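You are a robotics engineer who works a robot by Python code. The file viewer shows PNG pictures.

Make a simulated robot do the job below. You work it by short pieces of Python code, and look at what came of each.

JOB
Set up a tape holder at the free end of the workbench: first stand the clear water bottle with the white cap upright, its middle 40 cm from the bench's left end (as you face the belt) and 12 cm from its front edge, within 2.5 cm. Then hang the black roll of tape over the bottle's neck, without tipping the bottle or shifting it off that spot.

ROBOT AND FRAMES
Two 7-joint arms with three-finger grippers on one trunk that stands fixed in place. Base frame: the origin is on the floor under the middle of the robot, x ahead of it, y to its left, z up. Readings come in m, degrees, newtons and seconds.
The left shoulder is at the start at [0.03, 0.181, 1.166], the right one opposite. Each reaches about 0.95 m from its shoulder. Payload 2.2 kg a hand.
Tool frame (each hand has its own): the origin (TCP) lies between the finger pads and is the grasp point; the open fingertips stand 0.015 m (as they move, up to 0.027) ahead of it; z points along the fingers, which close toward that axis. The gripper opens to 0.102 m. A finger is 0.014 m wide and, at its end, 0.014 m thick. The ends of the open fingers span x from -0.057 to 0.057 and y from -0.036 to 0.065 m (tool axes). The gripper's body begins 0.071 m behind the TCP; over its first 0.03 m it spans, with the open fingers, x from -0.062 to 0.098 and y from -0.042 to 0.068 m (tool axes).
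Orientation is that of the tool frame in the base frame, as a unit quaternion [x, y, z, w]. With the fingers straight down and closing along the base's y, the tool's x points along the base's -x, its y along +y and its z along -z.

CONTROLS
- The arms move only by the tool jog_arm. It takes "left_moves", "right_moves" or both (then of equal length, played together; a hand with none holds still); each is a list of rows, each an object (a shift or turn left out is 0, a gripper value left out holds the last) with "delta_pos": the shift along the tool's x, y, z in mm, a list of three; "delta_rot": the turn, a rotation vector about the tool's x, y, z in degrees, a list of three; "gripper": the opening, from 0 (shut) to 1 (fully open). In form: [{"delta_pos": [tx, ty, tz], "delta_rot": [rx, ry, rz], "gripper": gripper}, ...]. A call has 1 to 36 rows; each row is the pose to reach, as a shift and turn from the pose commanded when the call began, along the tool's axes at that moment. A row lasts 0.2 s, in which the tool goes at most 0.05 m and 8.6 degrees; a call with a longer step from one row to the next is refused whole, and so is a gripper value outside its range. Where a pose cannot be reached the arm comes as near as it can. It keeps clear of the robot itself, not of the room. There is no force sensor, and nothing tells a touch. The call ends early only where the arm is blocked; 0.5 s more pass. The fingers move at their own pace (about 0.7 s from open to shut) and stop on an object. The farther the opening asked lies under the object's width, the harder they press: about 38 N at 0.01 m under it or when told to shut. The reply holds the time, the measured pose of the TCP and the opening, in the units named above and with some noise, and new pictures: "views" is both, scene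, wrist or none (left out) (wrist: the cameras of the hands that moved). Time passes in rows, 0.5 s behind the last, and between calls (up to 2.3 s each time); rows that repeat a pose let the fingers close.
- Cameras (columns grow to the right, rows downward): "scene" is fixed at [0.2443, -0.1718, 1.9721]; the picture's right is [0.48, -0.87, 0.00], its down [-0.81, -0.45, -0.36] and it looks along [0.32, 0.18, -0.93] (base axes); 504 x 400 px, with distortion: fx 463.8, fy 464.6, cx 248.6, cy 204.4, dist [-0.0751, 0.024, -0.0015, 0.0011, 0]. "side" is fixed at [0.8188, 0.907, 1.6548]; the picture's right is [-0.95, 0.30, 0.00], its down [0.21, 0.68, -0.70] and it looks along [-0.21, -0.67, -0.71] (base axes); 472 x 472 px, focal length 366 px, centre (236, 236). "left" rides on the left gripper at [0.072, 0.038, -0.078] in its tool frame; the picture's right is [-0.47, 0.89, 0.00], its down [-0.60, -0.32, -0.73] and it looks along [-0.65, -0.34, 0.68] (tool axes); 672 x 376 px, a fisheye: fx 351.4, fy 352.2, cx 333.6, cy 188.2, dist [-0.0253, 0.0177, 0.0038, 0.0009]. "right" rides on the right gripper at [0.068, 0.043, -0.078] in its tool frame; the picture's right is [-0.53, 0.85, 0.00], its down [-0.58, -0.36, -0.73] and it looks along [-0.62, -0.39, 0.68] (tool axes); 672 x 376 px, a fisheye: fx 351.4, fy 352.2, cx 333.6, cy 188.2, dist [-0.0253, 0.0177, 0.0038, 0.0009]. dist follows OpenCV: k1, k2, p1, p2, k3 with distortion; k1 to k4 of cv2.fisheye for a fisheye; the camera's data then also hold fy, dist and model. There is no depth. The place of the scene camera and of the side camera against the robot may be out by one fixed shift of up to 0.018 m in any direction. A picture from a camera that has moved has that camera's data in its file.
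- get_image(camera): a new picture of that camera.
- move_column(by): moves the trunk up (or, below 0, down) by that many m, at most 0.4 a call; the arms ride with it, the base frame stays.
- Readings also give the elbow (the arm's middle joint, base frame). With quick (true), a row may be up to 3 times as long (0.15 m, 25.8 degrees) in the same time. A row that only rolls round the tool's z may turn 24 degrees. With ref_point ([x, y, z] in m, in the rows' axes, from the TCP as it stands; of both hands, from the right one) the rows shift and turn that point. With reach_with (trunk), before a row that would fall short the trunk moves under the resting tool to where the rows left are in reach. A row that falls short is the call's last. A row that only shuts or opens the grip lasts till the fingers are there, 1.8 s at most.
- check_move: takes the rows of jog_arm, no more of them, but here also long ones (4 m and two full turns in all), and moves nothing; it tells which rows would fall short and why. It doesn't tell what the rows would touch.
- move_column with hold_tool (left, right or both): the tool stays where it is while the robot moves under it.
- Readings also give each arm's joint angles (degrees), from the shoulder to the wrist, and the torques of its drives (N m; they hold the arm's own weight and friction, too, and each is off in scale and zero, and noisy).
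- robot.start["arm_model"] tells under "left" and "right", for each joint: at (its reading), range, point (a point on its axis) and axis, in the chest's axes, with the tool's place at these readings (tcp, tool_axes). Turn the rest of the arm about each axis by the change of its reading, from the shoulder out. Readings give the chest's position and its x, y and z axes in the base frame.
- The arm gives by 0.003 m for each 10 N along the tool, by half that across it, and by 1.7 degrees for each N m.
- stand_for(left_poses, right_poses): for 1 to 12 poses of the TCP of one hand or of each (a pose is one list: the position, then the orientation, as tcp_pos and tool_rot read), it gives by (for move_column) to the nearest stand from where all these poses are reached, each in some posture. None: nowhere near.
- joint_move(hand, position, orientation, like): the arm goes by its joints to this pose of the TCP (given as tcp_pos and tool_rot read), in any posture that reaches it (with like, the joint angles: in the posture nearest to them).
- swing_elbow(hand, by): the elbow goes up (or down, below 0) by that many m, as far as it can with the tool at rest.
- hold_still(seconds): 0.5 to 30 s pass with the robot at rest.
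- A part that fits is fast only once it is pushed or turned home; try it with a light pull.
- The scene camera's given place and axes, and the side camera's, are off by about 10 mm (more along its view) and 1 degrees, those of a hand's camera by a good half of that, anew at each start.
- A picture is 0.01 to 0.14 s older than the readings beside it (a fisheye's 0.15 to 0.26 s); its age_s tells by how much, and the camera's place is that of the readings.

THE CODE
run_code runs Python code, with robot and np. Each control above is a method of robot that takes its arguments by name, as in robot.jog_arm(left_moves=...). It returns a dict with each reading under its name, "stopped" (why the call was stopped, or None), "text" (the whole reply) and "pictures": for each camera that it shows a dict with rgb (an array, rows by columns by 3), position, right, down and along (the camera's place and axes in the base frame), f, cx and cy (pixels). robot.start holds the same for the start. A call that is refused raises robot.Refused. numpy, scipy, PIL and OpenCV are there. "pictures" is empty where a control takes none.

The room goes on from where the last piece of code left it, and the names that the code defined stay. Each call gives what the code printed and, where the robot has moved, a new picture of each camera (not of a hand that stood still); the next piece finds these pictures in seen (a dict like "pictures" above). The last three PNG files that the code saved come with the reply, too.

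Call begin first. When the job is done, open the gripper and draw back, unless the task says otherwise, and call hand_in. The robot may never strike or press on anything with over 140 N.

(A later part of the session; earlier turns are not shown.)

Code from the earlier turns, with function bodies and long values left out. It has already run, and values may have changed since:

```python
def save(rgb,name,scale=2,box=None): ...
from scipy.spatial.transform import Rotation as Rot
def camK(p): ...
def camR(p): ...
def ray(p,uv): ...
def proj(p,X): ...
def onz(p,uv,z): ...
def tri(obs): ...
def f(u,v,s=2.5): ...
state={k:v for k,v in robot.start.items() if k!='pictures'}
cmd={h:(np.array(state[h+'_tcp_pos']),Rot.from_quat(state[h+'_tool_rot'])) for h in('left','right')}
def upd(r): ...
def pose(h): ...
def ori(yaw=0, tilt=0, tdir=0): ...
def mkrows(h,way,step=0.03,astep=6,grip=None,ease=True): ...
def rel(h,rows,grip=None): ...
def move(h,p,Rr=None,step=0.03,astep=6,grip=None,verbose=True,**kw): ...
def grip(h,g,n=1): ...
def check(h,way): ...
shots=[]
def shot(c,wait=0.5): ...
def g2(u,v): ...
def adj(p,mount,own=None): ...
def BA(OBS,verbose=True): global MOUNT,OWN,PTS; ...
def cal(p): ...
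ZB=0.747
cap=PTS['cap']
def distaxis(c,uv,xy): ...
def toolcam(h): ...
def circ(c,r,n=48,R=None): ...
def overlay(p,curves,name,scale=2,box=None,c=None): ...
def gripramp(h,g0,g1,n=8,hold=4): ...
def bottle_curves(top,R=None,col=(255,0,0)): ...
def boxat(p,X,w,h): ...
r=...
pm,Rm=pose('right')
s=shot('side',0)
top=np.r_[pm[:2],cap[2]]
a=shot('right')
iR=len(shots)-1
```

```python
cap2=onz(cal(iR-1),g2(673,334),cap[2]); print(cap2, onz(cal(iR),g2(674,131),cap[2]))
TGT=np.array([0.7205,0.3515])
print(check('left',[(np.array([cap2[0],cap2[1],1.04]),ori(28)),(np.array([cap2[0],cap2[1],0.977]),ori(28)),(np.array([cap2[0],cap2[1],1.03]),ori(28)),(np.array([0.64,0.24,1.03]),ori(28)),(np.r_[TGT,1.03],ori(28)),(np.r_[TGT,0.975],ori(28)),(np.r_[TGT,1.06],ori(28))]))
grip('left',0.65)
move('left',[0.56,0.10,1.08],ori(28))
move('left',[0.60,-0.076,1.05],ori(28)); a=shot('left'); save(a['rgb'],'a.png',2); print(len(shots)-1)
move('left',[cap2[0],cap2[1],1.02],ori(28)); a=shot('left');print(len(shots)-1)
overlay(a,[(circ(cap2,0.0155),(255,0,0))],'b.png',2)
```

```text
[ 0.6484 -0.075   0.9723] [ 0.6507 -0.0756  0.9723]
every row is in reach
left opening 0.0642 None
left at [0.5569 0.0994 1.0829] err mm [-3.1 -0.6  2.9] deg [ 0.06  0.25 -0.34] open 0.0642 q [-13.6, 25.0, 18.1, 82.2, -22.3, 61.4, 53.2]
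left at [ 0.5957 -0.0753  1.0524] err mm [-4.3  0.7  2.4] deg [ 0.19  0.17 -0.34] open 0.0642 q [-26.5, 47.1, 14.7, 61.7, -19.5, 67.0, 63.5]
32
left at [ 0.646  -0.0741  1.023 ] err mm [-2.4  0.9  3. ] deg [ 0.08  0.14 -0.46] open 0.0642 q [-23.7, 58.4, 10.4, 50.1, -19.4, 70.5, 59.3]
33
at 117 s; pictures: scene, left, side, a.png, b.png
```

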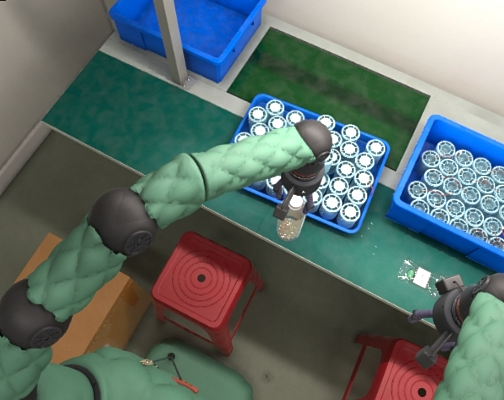

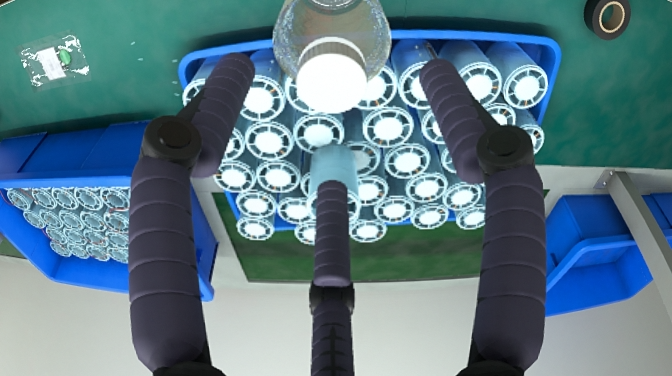

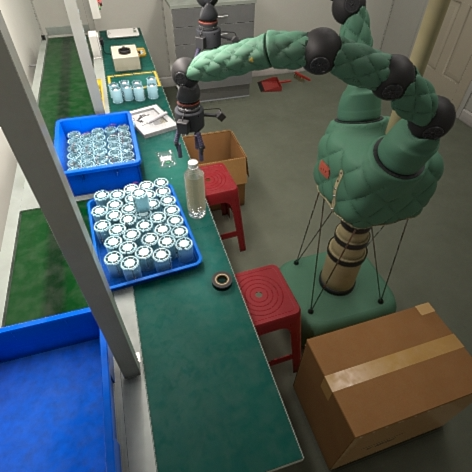

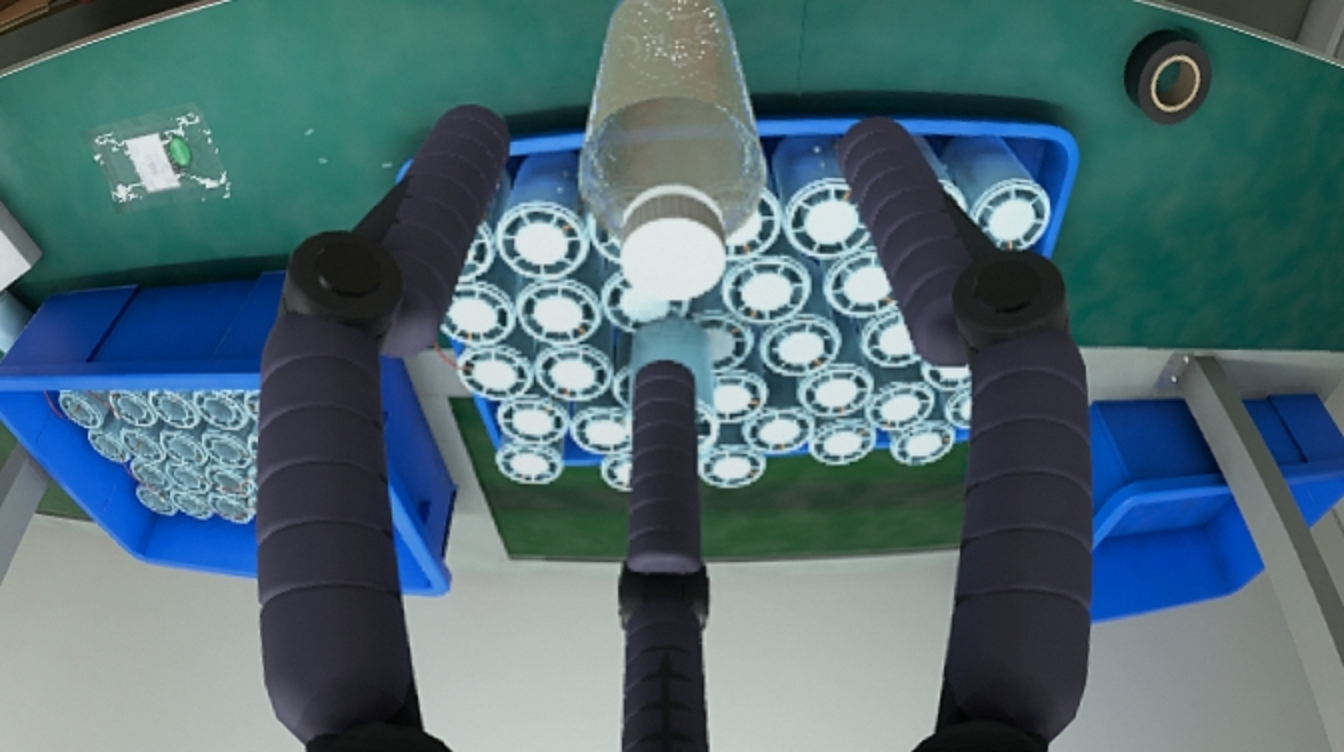

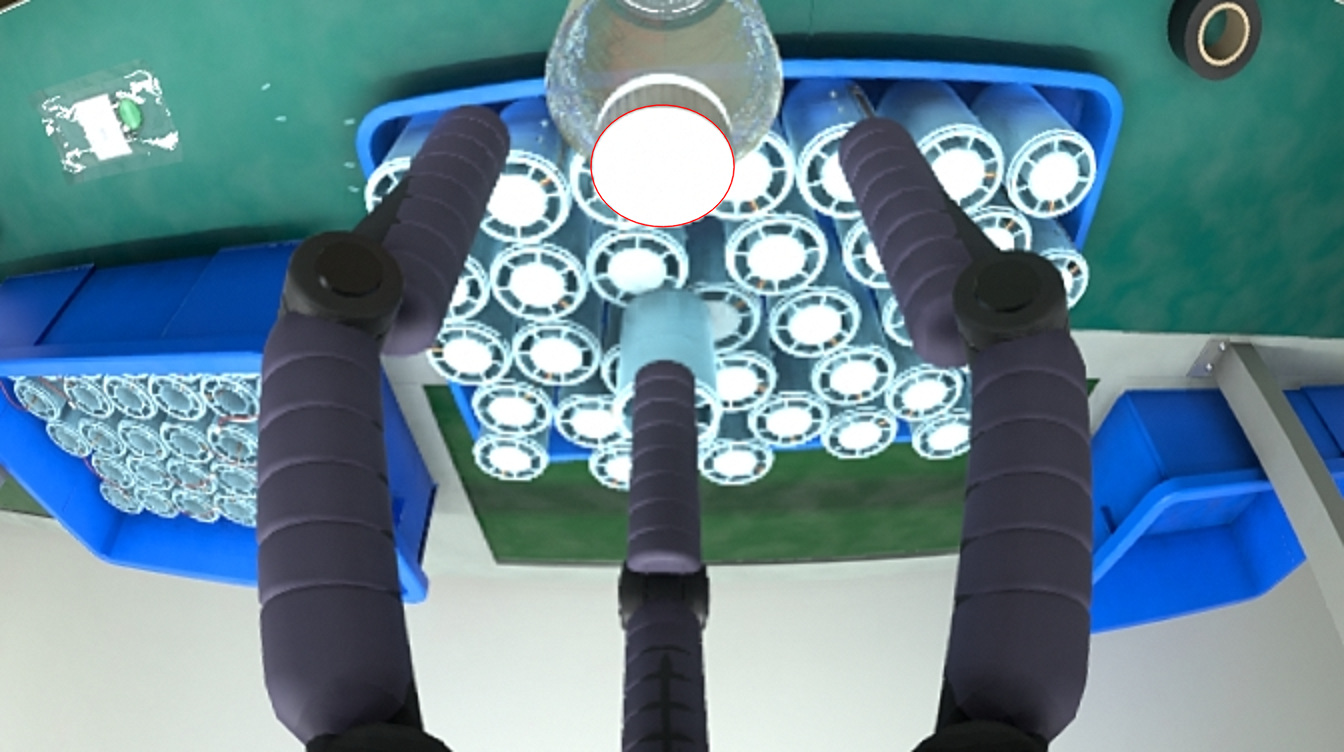

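```python
def meanmount(h):
    ps=[s for s in shots if s['cam']==h]
    t=np.mean([p['rot'].inv().apply(p['position']-p['tcp']) for p in ps],0)
    Rm=Rot.from_matrix([p['rot'].inv().as_matrix()@camR(p) for p in ps]).mean()
    return t,Rm
MM={h:meanmount(h) for h in('left','right')}
def camtcp(p):
    t,Rm=MM[p['cam']]; Rt=Rot.from_matrix(camR(p))*Rm.inv(); return p['position']-Rt.apply(t),Rt
print(MM['left'][0],camtcp(a)[0],a['tcp'])
move('left',[cap2[0]+0.002,cap2[1]-0.0005,0.975],ori(28),step=0.012)
a=shot('left'); pc,Rc=camtcp(a); print(pc,a['tcp'],np.degrees((Rc*ori(28).inv()).as_rotvec()))
overlay(a,[(circ(cap2,0.0155),(0,255,0)),(circ([pc[0],pc[1],cap[2]],0.0155),(255,0,0))],'a.png',3,(180,30,480,300))
```

```text
[ 0.0712  0.0382 -0.0789] [ 0.6466 -0.0742  1.0221] [ 0.646  -0.0742  1.0227]
left at [ 0.6481 -0.0765  0.9773] err mm [-2.3 -1.   2.3] deg [ 0.08  0.14 -0.34] open 0.0642 q [-22.5, 61.0, 12.0, 49.8, -20.2, 66.3, 59.8]
[ 0.6484 -0.0751  0.9766] [ 0.6482 -0.0763  0.9774] [ 0.0178  0.0746 -0.3356]
at 119 s; pictures: scene, left, side, a.png
```

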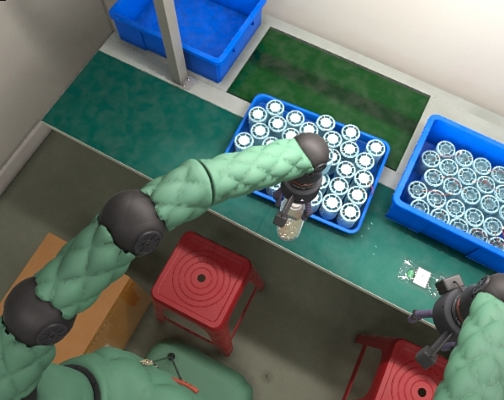

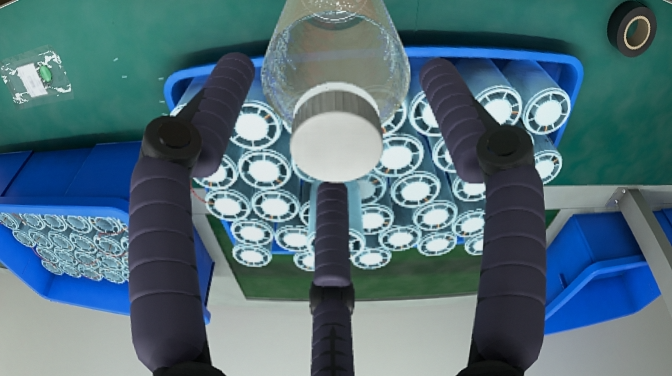

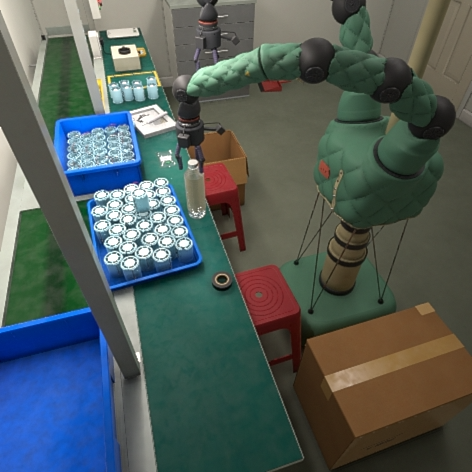

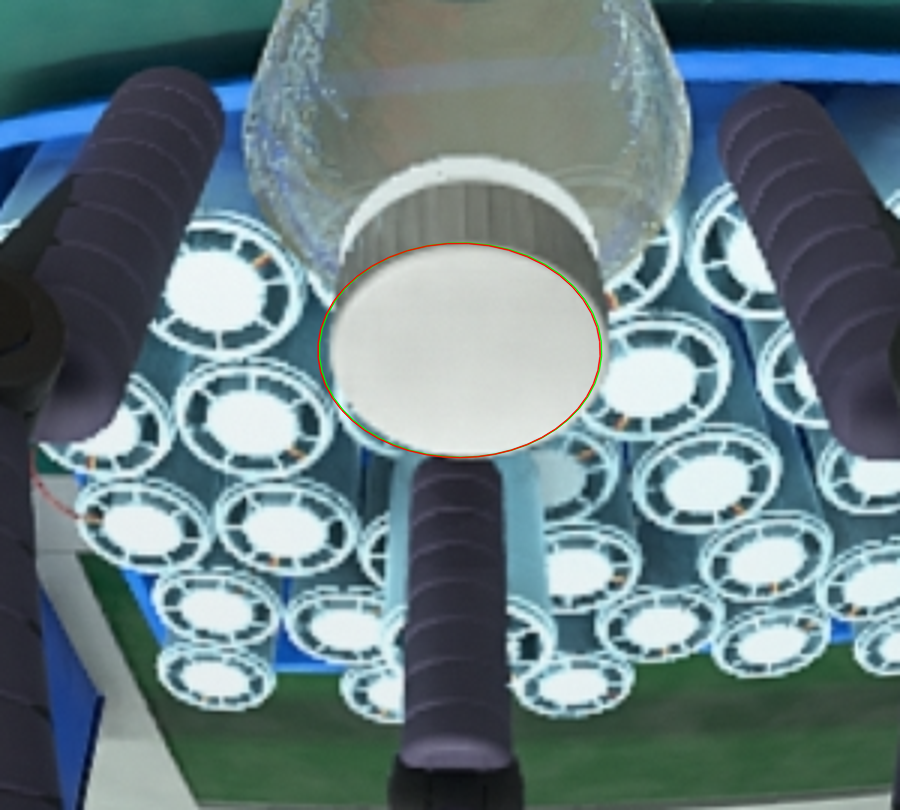

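```python
move('left',cmd['left'][0]+[0,0.0007,0.0005],None)
print(state['left_joint torques'])
gripramp('left',0.65,0.36,4,1)
gripramp('left',0.36,0.18,4,3)
a=shot('left'); print(camtcp(a)[0],a['tcp'],state['left_joint torques']); save(a['rgb'],'a.png',3,(180,30,480,300))
move('left',cmd['left'][0]+[0,0,0.022],None,step=0.006)
a=shot('left'); pc,Rc=camtcp(a); print(pc,a['tcp'],state['left_joint torques'],state['left_opening']); save(a['rgb'],'b.png',3,(180,30,480,300))
s=shot('side',0); top=pc-[0,0,0.005]
overlay(s,bottle_curves(top),'c.png',8,boxat(s,top-[0,0,0.12],80,110))
```

```text
left at [ 0.6482 -0.0763  0.9775] err mm [-2.2 -1.5  2. ] deg [ 0.08  0.14 -0.34] open 0.0642 q [-22.5, 61.0, 12.1, 49.8, -20.2, 66.3, 59.8]
[-7.68, -24.59, -14.18, -10.44, 0.13, -0.12, -0.14]
left opening 0.0342 None
left opening 0.0272 None
[ 0.648  -0.0745  0.9782] [ 0.6479 -0.0757  0.9767] [-8.49, -24.14, -14.79, -10.49, 0.03, -0.23, -0.14]
left at [ 0.6482 -0.0766  0.9989] err mm [-2.2 -1.8  1.4] deg [ 0.03  0.36 -0.34] open 0.0272 q [-23.1, 60.1, 11.1, 49.5, -19.7, 68.8, 59.4]
[ 0.6474 -0.0761  0.9986] [ 0.6484 -0.0766  0.999 ] [-8.41, -25.13, -14.45, -10.05, 0.08, -0.22, -0.15] 0.0272
at 126 s; pictures: scene, left, side, a.png, b.png, c.png
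```

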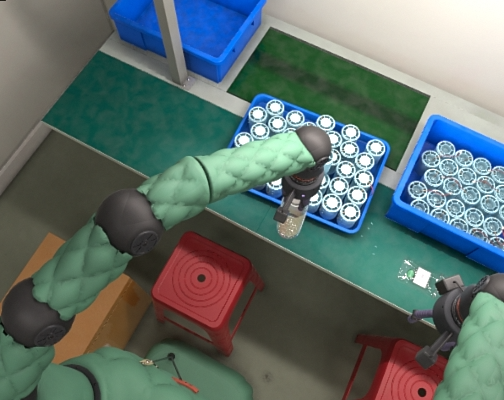

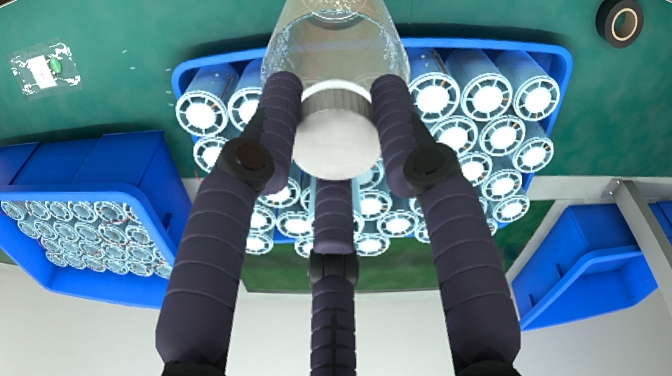

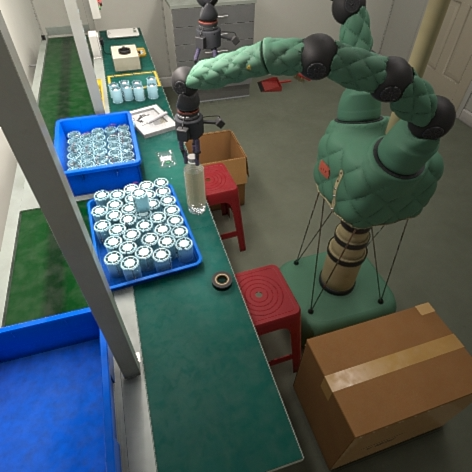

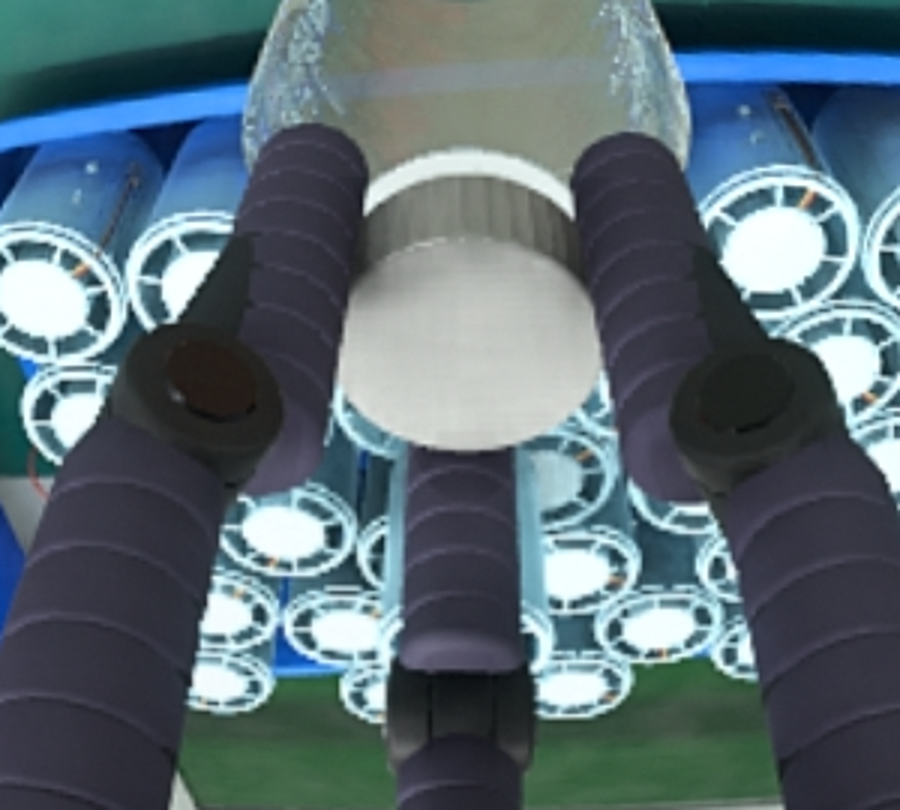

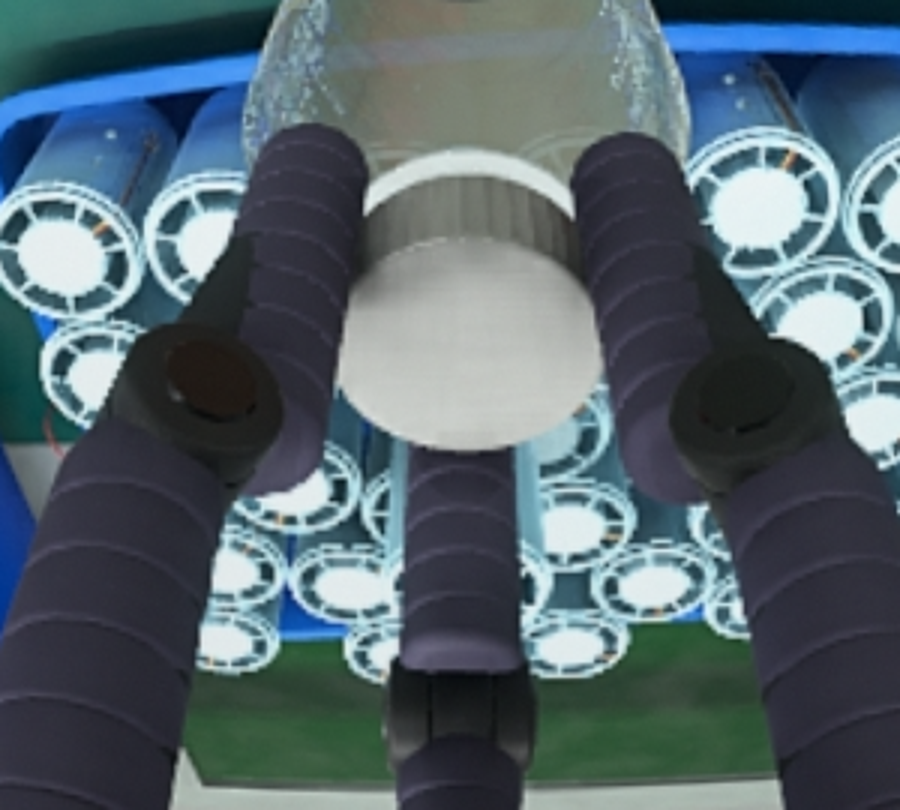

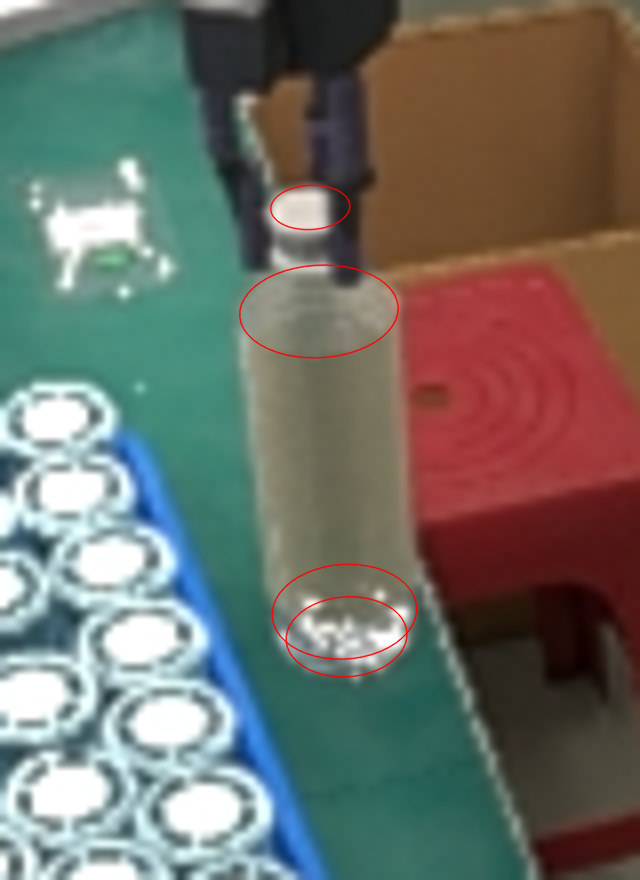

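```python
move('left',[0.648,-0.075,1.035],None,step=0.012)
move('left',[0.648,0.24,1.035],None,step=0.018)
move('left',[TGT[0]+0.002,TGT[1],1.03],None,step=0.015)
move('left',[TGT[0]+0.002,TGT[1],0.99],None,step=0.008)
a=shot('left',1.0); pc,Rc=camtcp(a); print(pc,a['tcp'],state['left_joint torques'],state['left_opening']); save(a['rgb'],'b.png',3,(180,30,480,300))
s=shot('side',0); top=pc-[0,0,0.005]
foot=[(circ(np.r_[TGT,ZB],0.032),(255,255,0))]
overlay(s,bottle_curves(top)+foot,'c.png',6,boxat(s,top-[0,0,0.12],110,140))
```

```text
left at [ 0.6449 -0.0748  1.0367] err mm [-3.1  0.2  1.7] deg [ 0.03  0.36 -0.34] open 0.0272 q [-24.1, 58.1, 9.8, 49.3, -19.1, 72.3, 59.1]
left at [0.6461 0.2386 1.0379] err mm [-1.9 -1.4  2.9] deg [ 0.03  0.36 -0.34] open 0.0272 q [1.8, 38.2, 13.2, 64.4, -22.1, 65.4, 35.4]
left at [0.7218 0.3519 1.0332] err mm [-0.7  0.4  3.2] deg [0.19 0.17 0.13] open 0.0272 q [10.4, 63.8, -2.0, 32.1, -20.1, 82.6, 19.7]
left at [0.7208 0.3504 0.9919] err mm [-1.7 -1.1  1.9] deg [0.22 0.06 0.13] open 0.0272 q [11.4, 63.4, 0.9, 34.9, -20.3, 77.3, 20.6]
[0.7205 0.3501 0.9918] [0.7206 0.3503 0.9922] [-9.22, -26.26, -14.32, -10.7, 0.15, -0.2, -0.12] 0.0272
at 140 s; pictures: scene, left, side, b.png, c.png
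```

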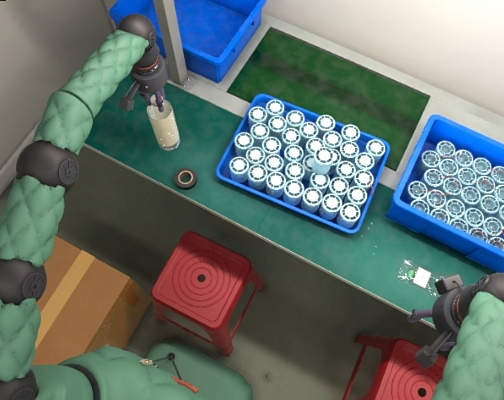

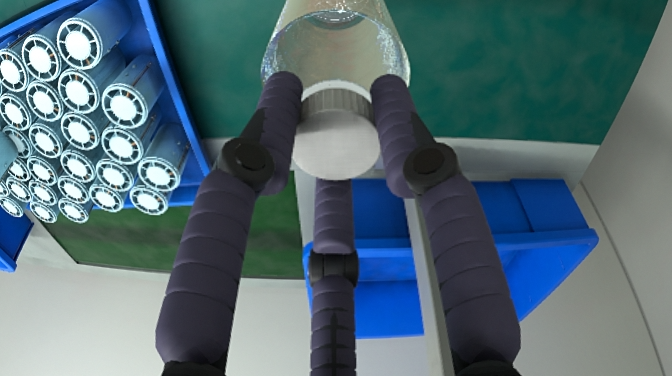

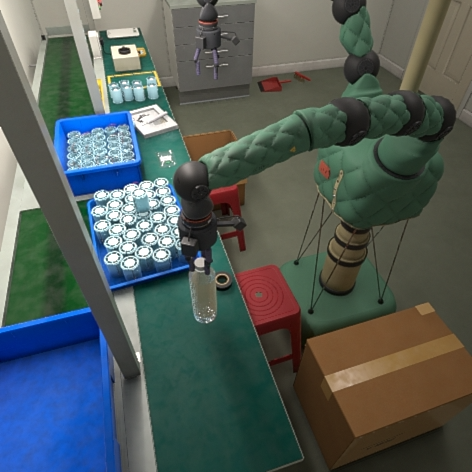

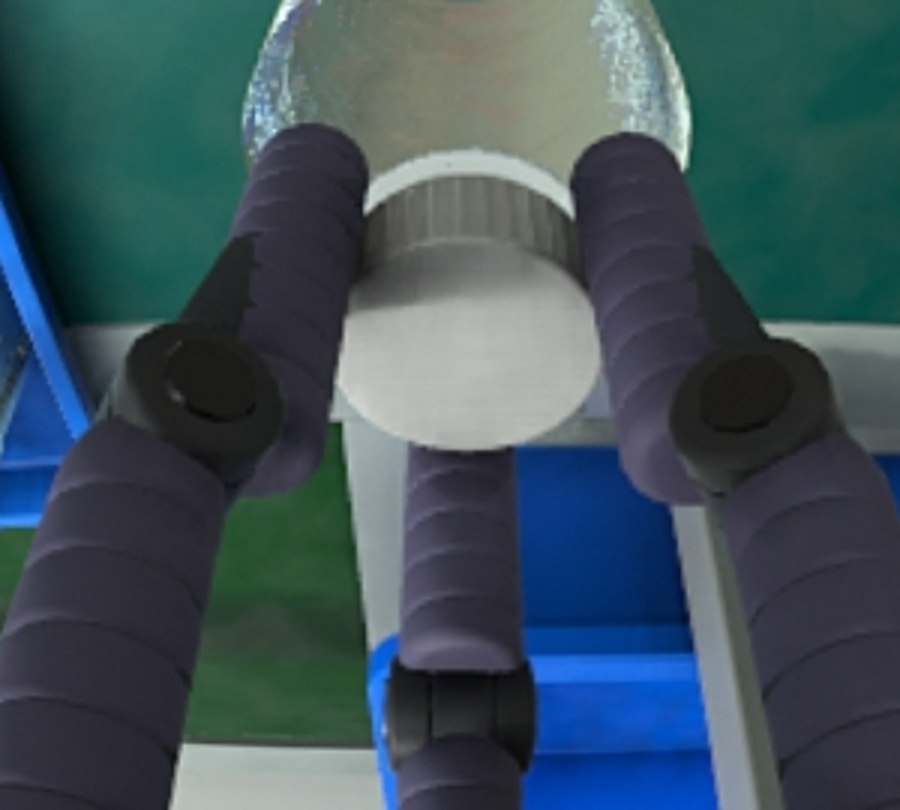

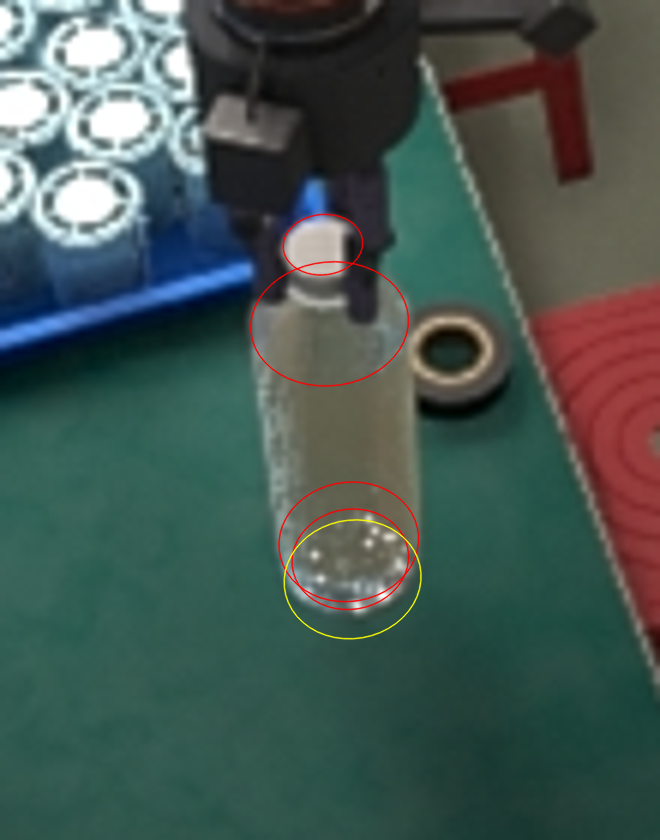

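```python
for z in (0.980,0.977,0.9755,0.974):
    move('left',[TGT[0]+0.002,TGT[1]+0.001,z],None,step=0.005,verbose=False); upd(robot.hold_still(seconds=0.5))
    print(z,state['left_tcp_pos'],state['left_joint torques'],state['left_opening'])
a=shot('left',0); print(camtcp(a)[0])
```

```text
0.98 [0.7211, 0.3507, 0.9824] [-9.24, -27.23, -15.0, -10.75, 0.13, -0.12, -0.14] 0.0272
0.977 [0.7202, 0.3525, 0.979] [-9.21, -26.4, -14.51, -10.55, 0.05, -0.24, -0.13] 0.0272
0.9755 [0.721, 0.3505, 0.9773] [-9.64, -26.55, -14.28, -10.55, 0.09, -0.17, -0.1] 0.0272
0.974 [0.7213, 0.3508, 0.9771] [-8.62, -24.6, -14.08, -9.99, 0.06, -0.32, -0.1] 0.0272
[0.7208 0.352  0.9759]
at 145 s; pictures: scene, left, side
```

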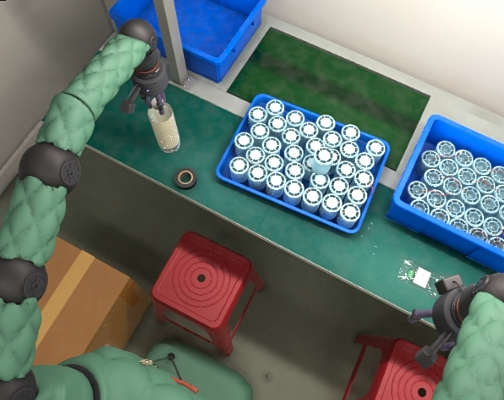

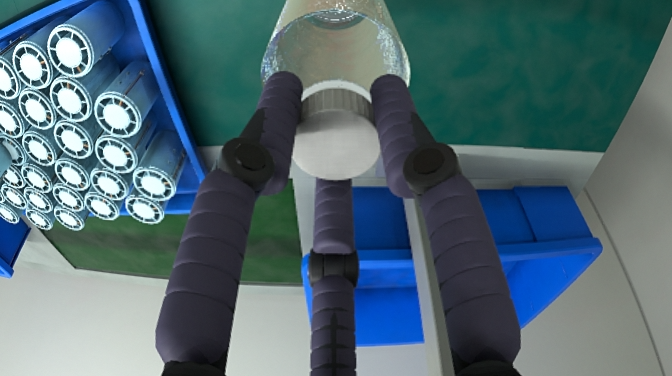

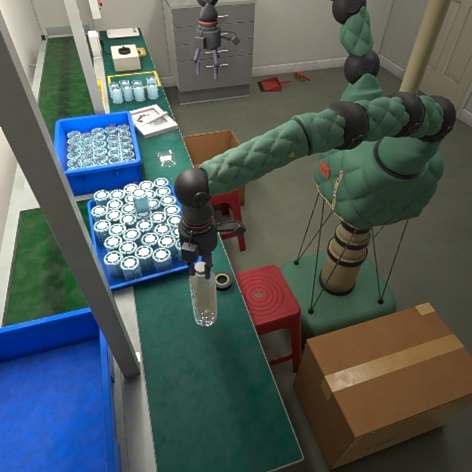

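```python
gripramp('left',0.18,0.42,6,2)
gripramp('left',0.42,0.7,3,2)
a=shot('left',1.0); i1=len(shots)-1; save(a['rgb'],'a.png',2)
move('left',[TGT[0]+0.002,TGT[1]+0.001,1.03],None,step=0.012)
a=shot('left'); i2=len(shots)-1; save(a['rgb'],'b.png',2)
move('left',[0.62,0.33,1.06],ori(40))
a=shot('left'); i3=len(shots)-1; save(a['rgb'],'c.png',2)
print(i1,i2,i3)
```

```text
left opening 0.0406 None
left opening 0.0691 None
left at [0.722  0.3527 1.0308] err mm [-0.5  0.2  0.8] deg [0.   0.   0.02] open 0.0691 q [10.5, 63.5, -1.6, 32.4, -19.9, 82.2, 19.6]
left at [0.6182 0.3319 1.063 ] err mm [-1.8  1.9  3. ] deg [ 0.4  -0.1  -0.27] open 0.0691 q [9.4, 31.6, 13.5, 66.7, -22.0, 66.2, 38.9]
41 42 43
at 156 s; pictures: scene, left, side, a.png, b.png, c.png
```

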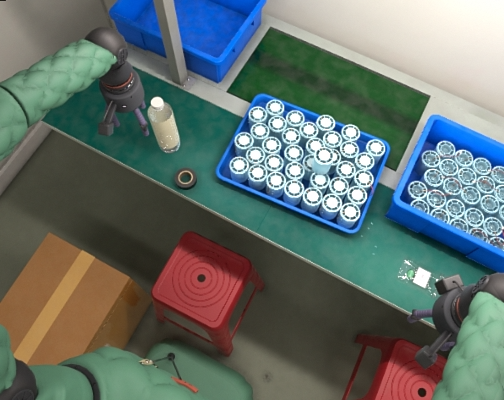

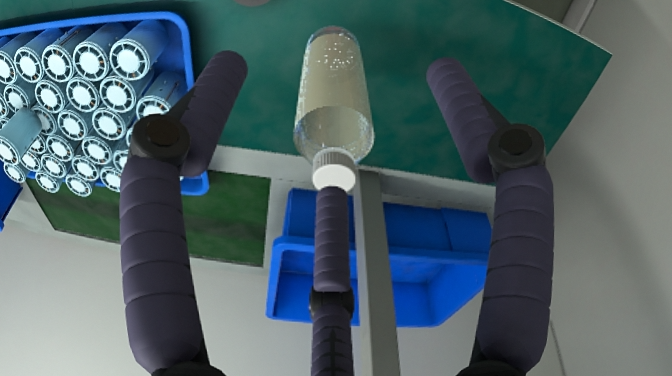

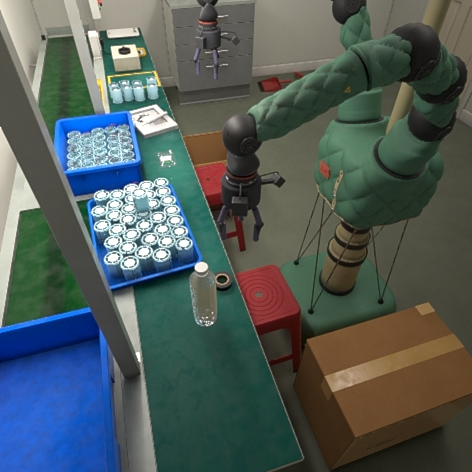

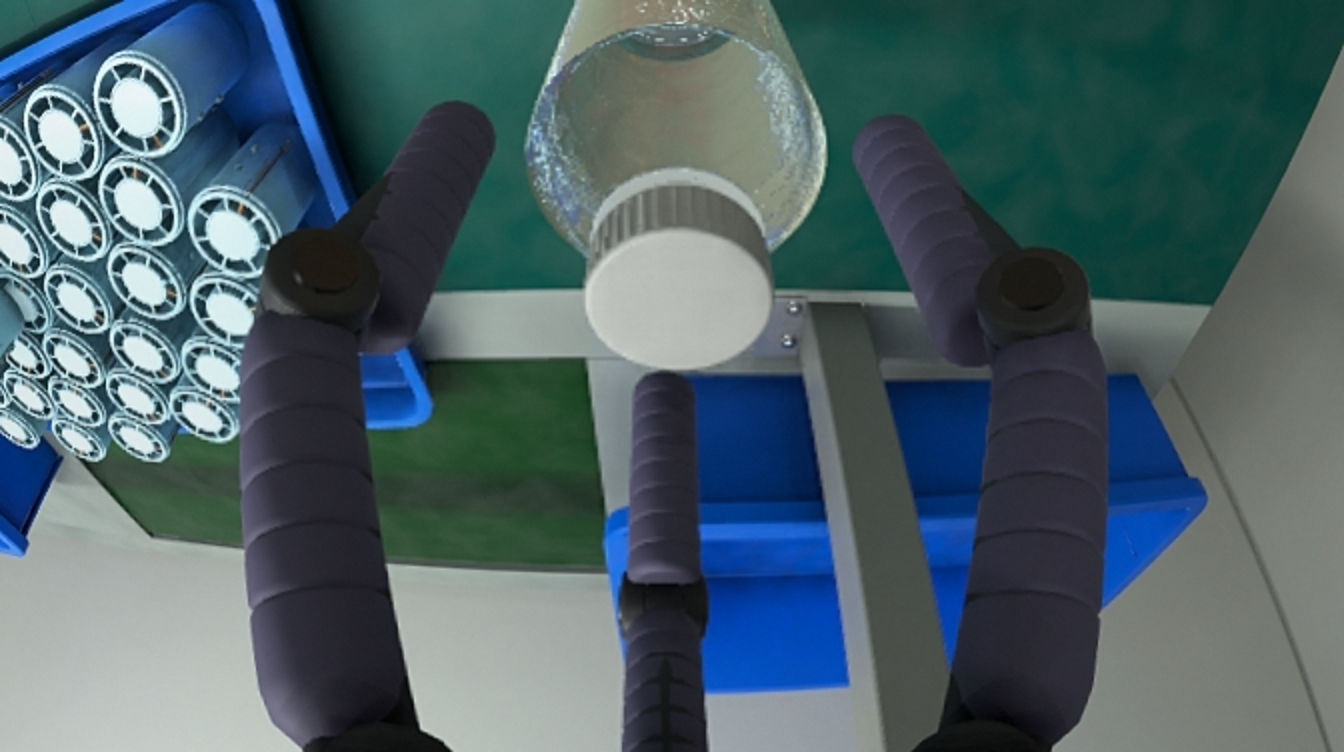

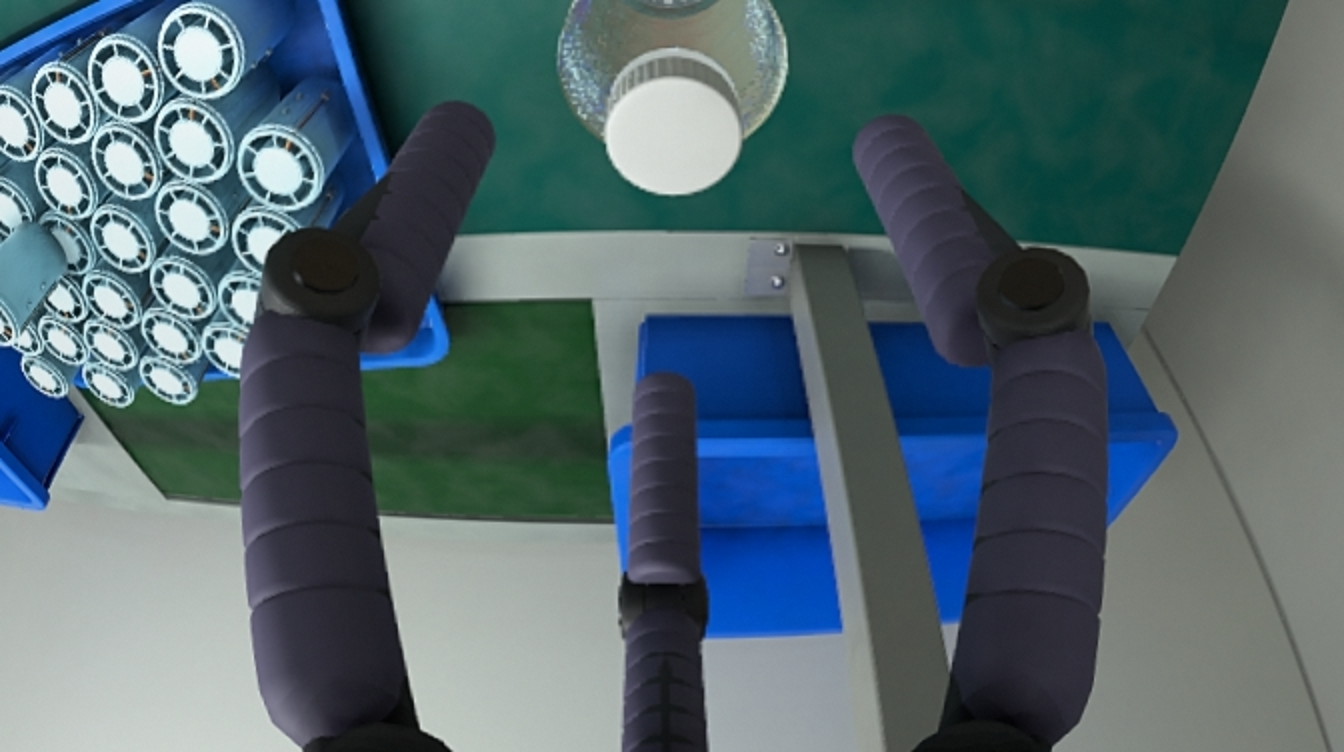

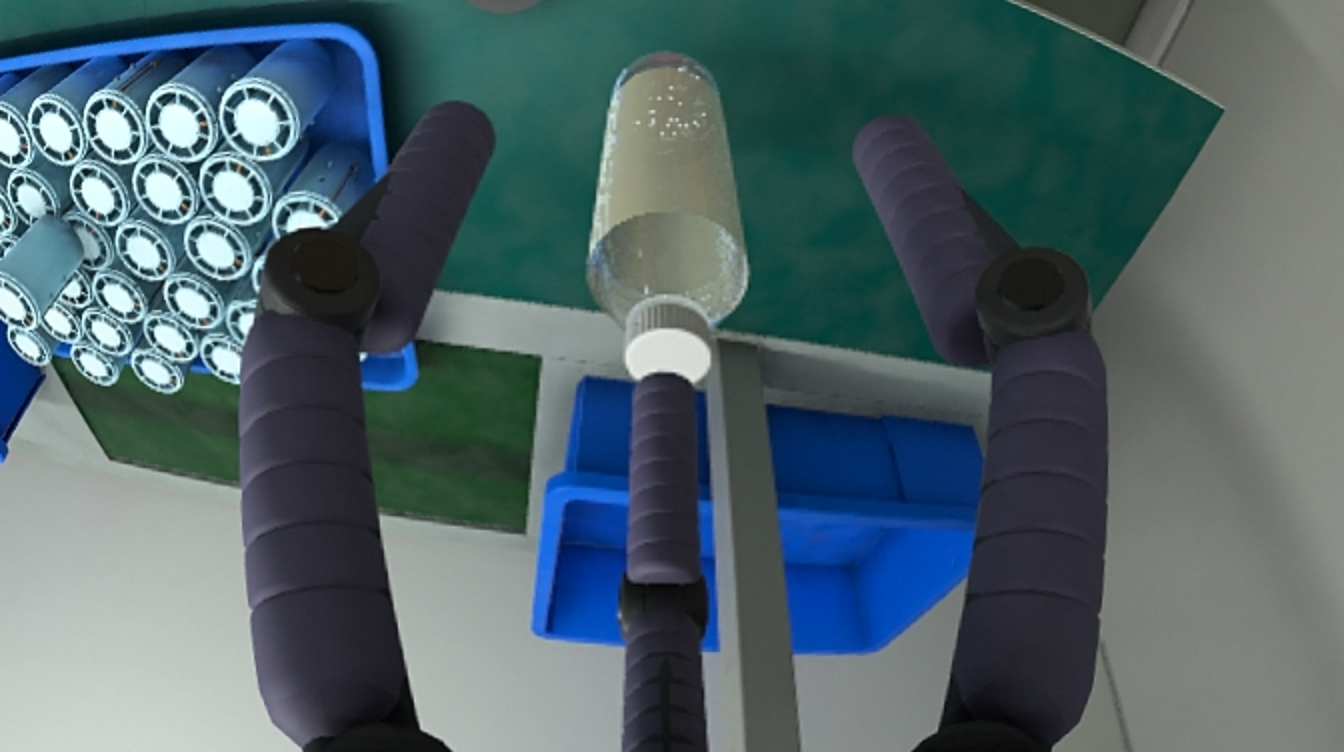

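```python
cap3,e=tri([(cal(41),g2(679,298)),(cal(42),g2(674,135)),(cal(43),g2(668,358))]); print(cap3,e)
for i,uv in[(41,(679,298)),(42,(674,135)),(43,(668,358))]: print(onz(cal(i),g2(*uv),cap[2]))
print('corner',onz(cal(43),g2(1224,109),ZB))
tp=PTS['tape'].copy(); tp[:2]=[0.6452,0.2503]
print(check('left',[(np.array([0.60,0.22,1.06]),ori(83)),(np.array([0.62,0.22,0.85]),ori(83)),(np.r_[tp[:2],0.774],ori(83))]))
grip('left',0.82)
move('left',[0.60,0.21,1.06],ori(83))
move('left',[0.615,0.215,0.87],ori(83),step=0.02)
a=shot('left'); overlay(a,[(circ(tp,0.0315),(255,0,0)),(circ(tp,0.0173),(255,0,0))],'a.png',2)
move('left',[tp[0]+0.002,tp[1],0.82],ori(83),step=0.012)
a=shot('left'); print(camtcp(a)[0]); overlay(a,[(circ(tp,0.0315),(255,0,0)),(circ(tp,0.0173),(255,0,0))],'b.png',2)
```

```text
[0.7211 0.3539 0.9687] [array([-0.1,  0.1]), array([-0.7,  0.3]), array([ 0.5, -0.2])]
[0.7179 0.3539 0.9723]
[0.719  0.3542 0.9723]
[0.7177 0.3528 0.9723]
corner [0.6009 0.7489 0.747 ]
every row is in reach
left opening 0.0815 None
left at [0.5979 0.2098 1.0624] err mm [-2.1 -0.2  2.4] deg [ 0.08 -0.09 -0.29] open 0.0815 q [-1.7, 26.3, 20.2, 73.4, -22.8, 62.4, 95.5]
left at [0.6134 0.2149 0.8727] err mm [-1.6 -0.1  2.7] deg [ 0.08 -0.09 -0.29] open 0.0815 q [5.2, 43.3, 23.0, 70.0, -28.8, 45.3, 98.2]
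left at [0.6446 0.2488 0.8229] err mm [-2.6 -1.5  2.9] deg [ 0.16 -0.01 -0.29] open 0.0815 q [9.5, 54.0, 19.5, 59.7, -27.7, 46.6, 92.3]
[0.6457 0.25   0.823 ]
at 166 s; pictures: scene, left, side, a.png, b.png
```

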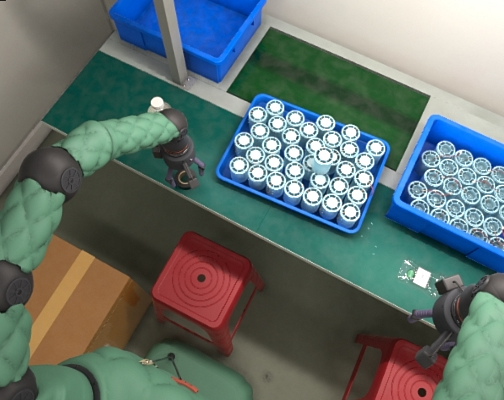

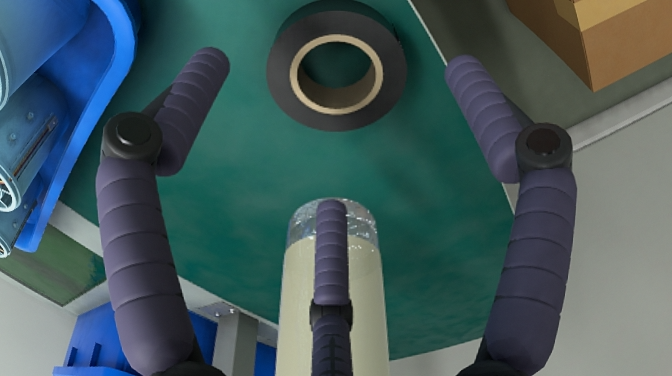

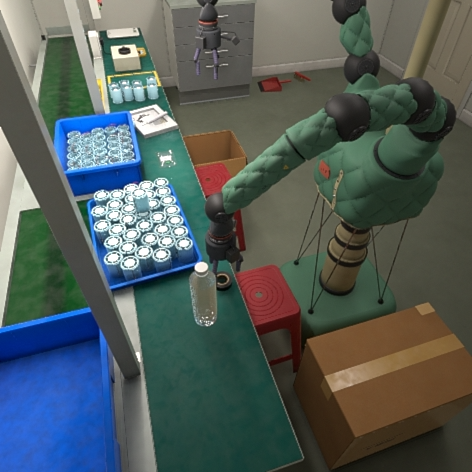

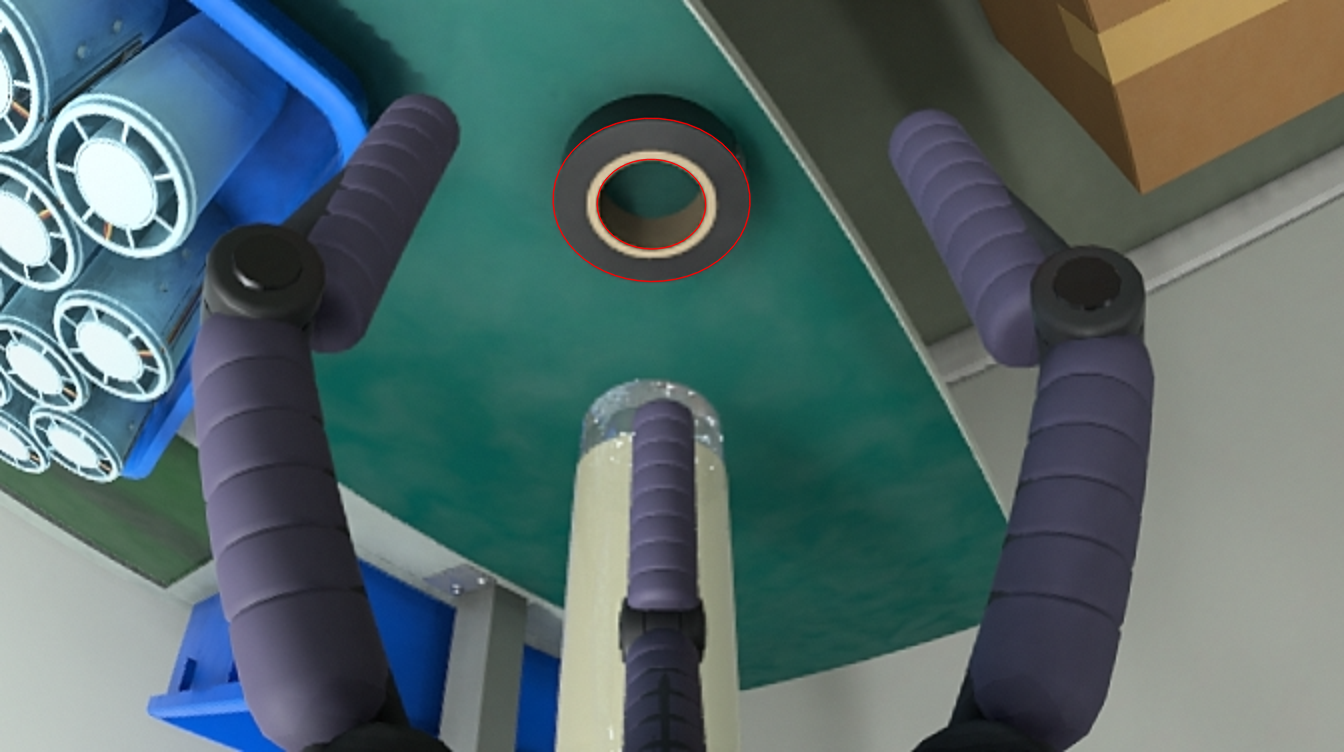

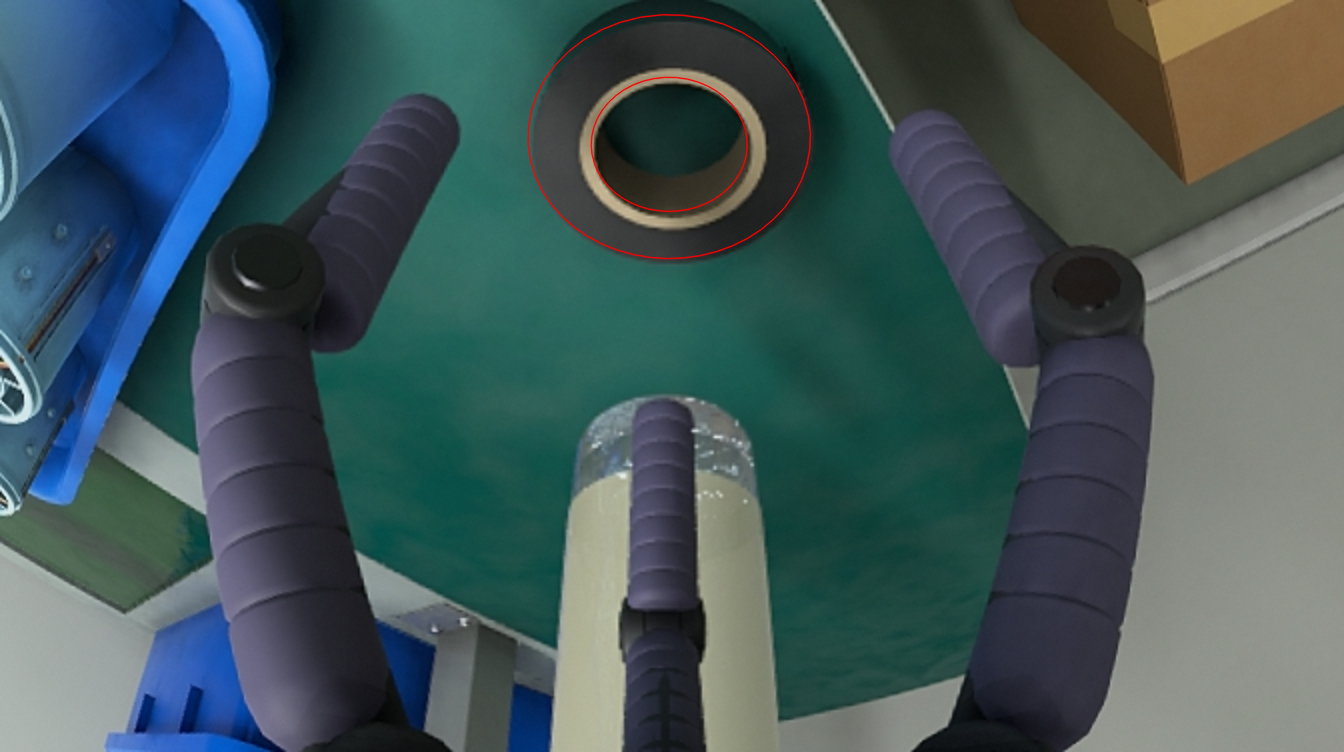

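```python
move('left',[tp[0]+0.002,tp[1]+0.001,0.773],ori(83),step=0.008)
a=shot('left'); pc,Rc=camtcp(a); print(pc,state['left_joint torques'])
overlay(a,[(circ(np.r_[pc[:2],tp[2]],0.0315),(255,0,0)),(circ(np.r_[pc[:2],tp[2]],0.0173),(255,0,0))],'a.png',2)
gripramp('left',0.82,0.66,3,1)
gripramp('left',0.66,0.50,4,3)
a=shot('left'); pc,Rc=camtcp(a); print(pc,a['tcp'],state['left_joint torques']); zg=pc[2]
overlay(a,[(circ(np.r_[pc[:2],tp[2]],0.0315),(255,0,0)),(circ(np.r_[pc[:2],tp[2]],0.0173),(255,0,0))],'b.png',2)
move('left',cmd['left'][0]+[0,0,0.03],None,step=0.008)
a=shot('left'); iT=len(shots)-1; print(state['left_opening']); save(a['rgb'],'c.png',4,(210,40,460,260))
```

```text
left at [0.6445 0.2505 0.7751] err mm [-2.7 -0.8  2.1] deg [ 0.08 -0.09 -0.29] open 0.0815 q [11.1, 59.5, 19.7, 56.0, -28.8, 44.3, 92.3]
[0.646  0.2514 0.7748] [-8.46, -23.47, -12.64, -7.89, 0.08, -0.22, -0.16]
left opening 0.0652 None
left opening 0.0569 None
[0.6444 0.2523 0.774 ] [0.646  0.251  0.7768] [-7.96, -23.18, -10.57, -7.5, 0.07, -0.03, -0.09]
left at [0.6441 0.2501 0.8066] err mm [-3.1 -1.2  3.6] deg [ 0.1   0.24 -0.29] open 0.0569 q [10.2, 55.8, 19.7, 58.2, -27.8, 46.0, 92.0]
0.0569
at 175 s; pictures: scene, left, side, a.png, b.png, c.png
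```

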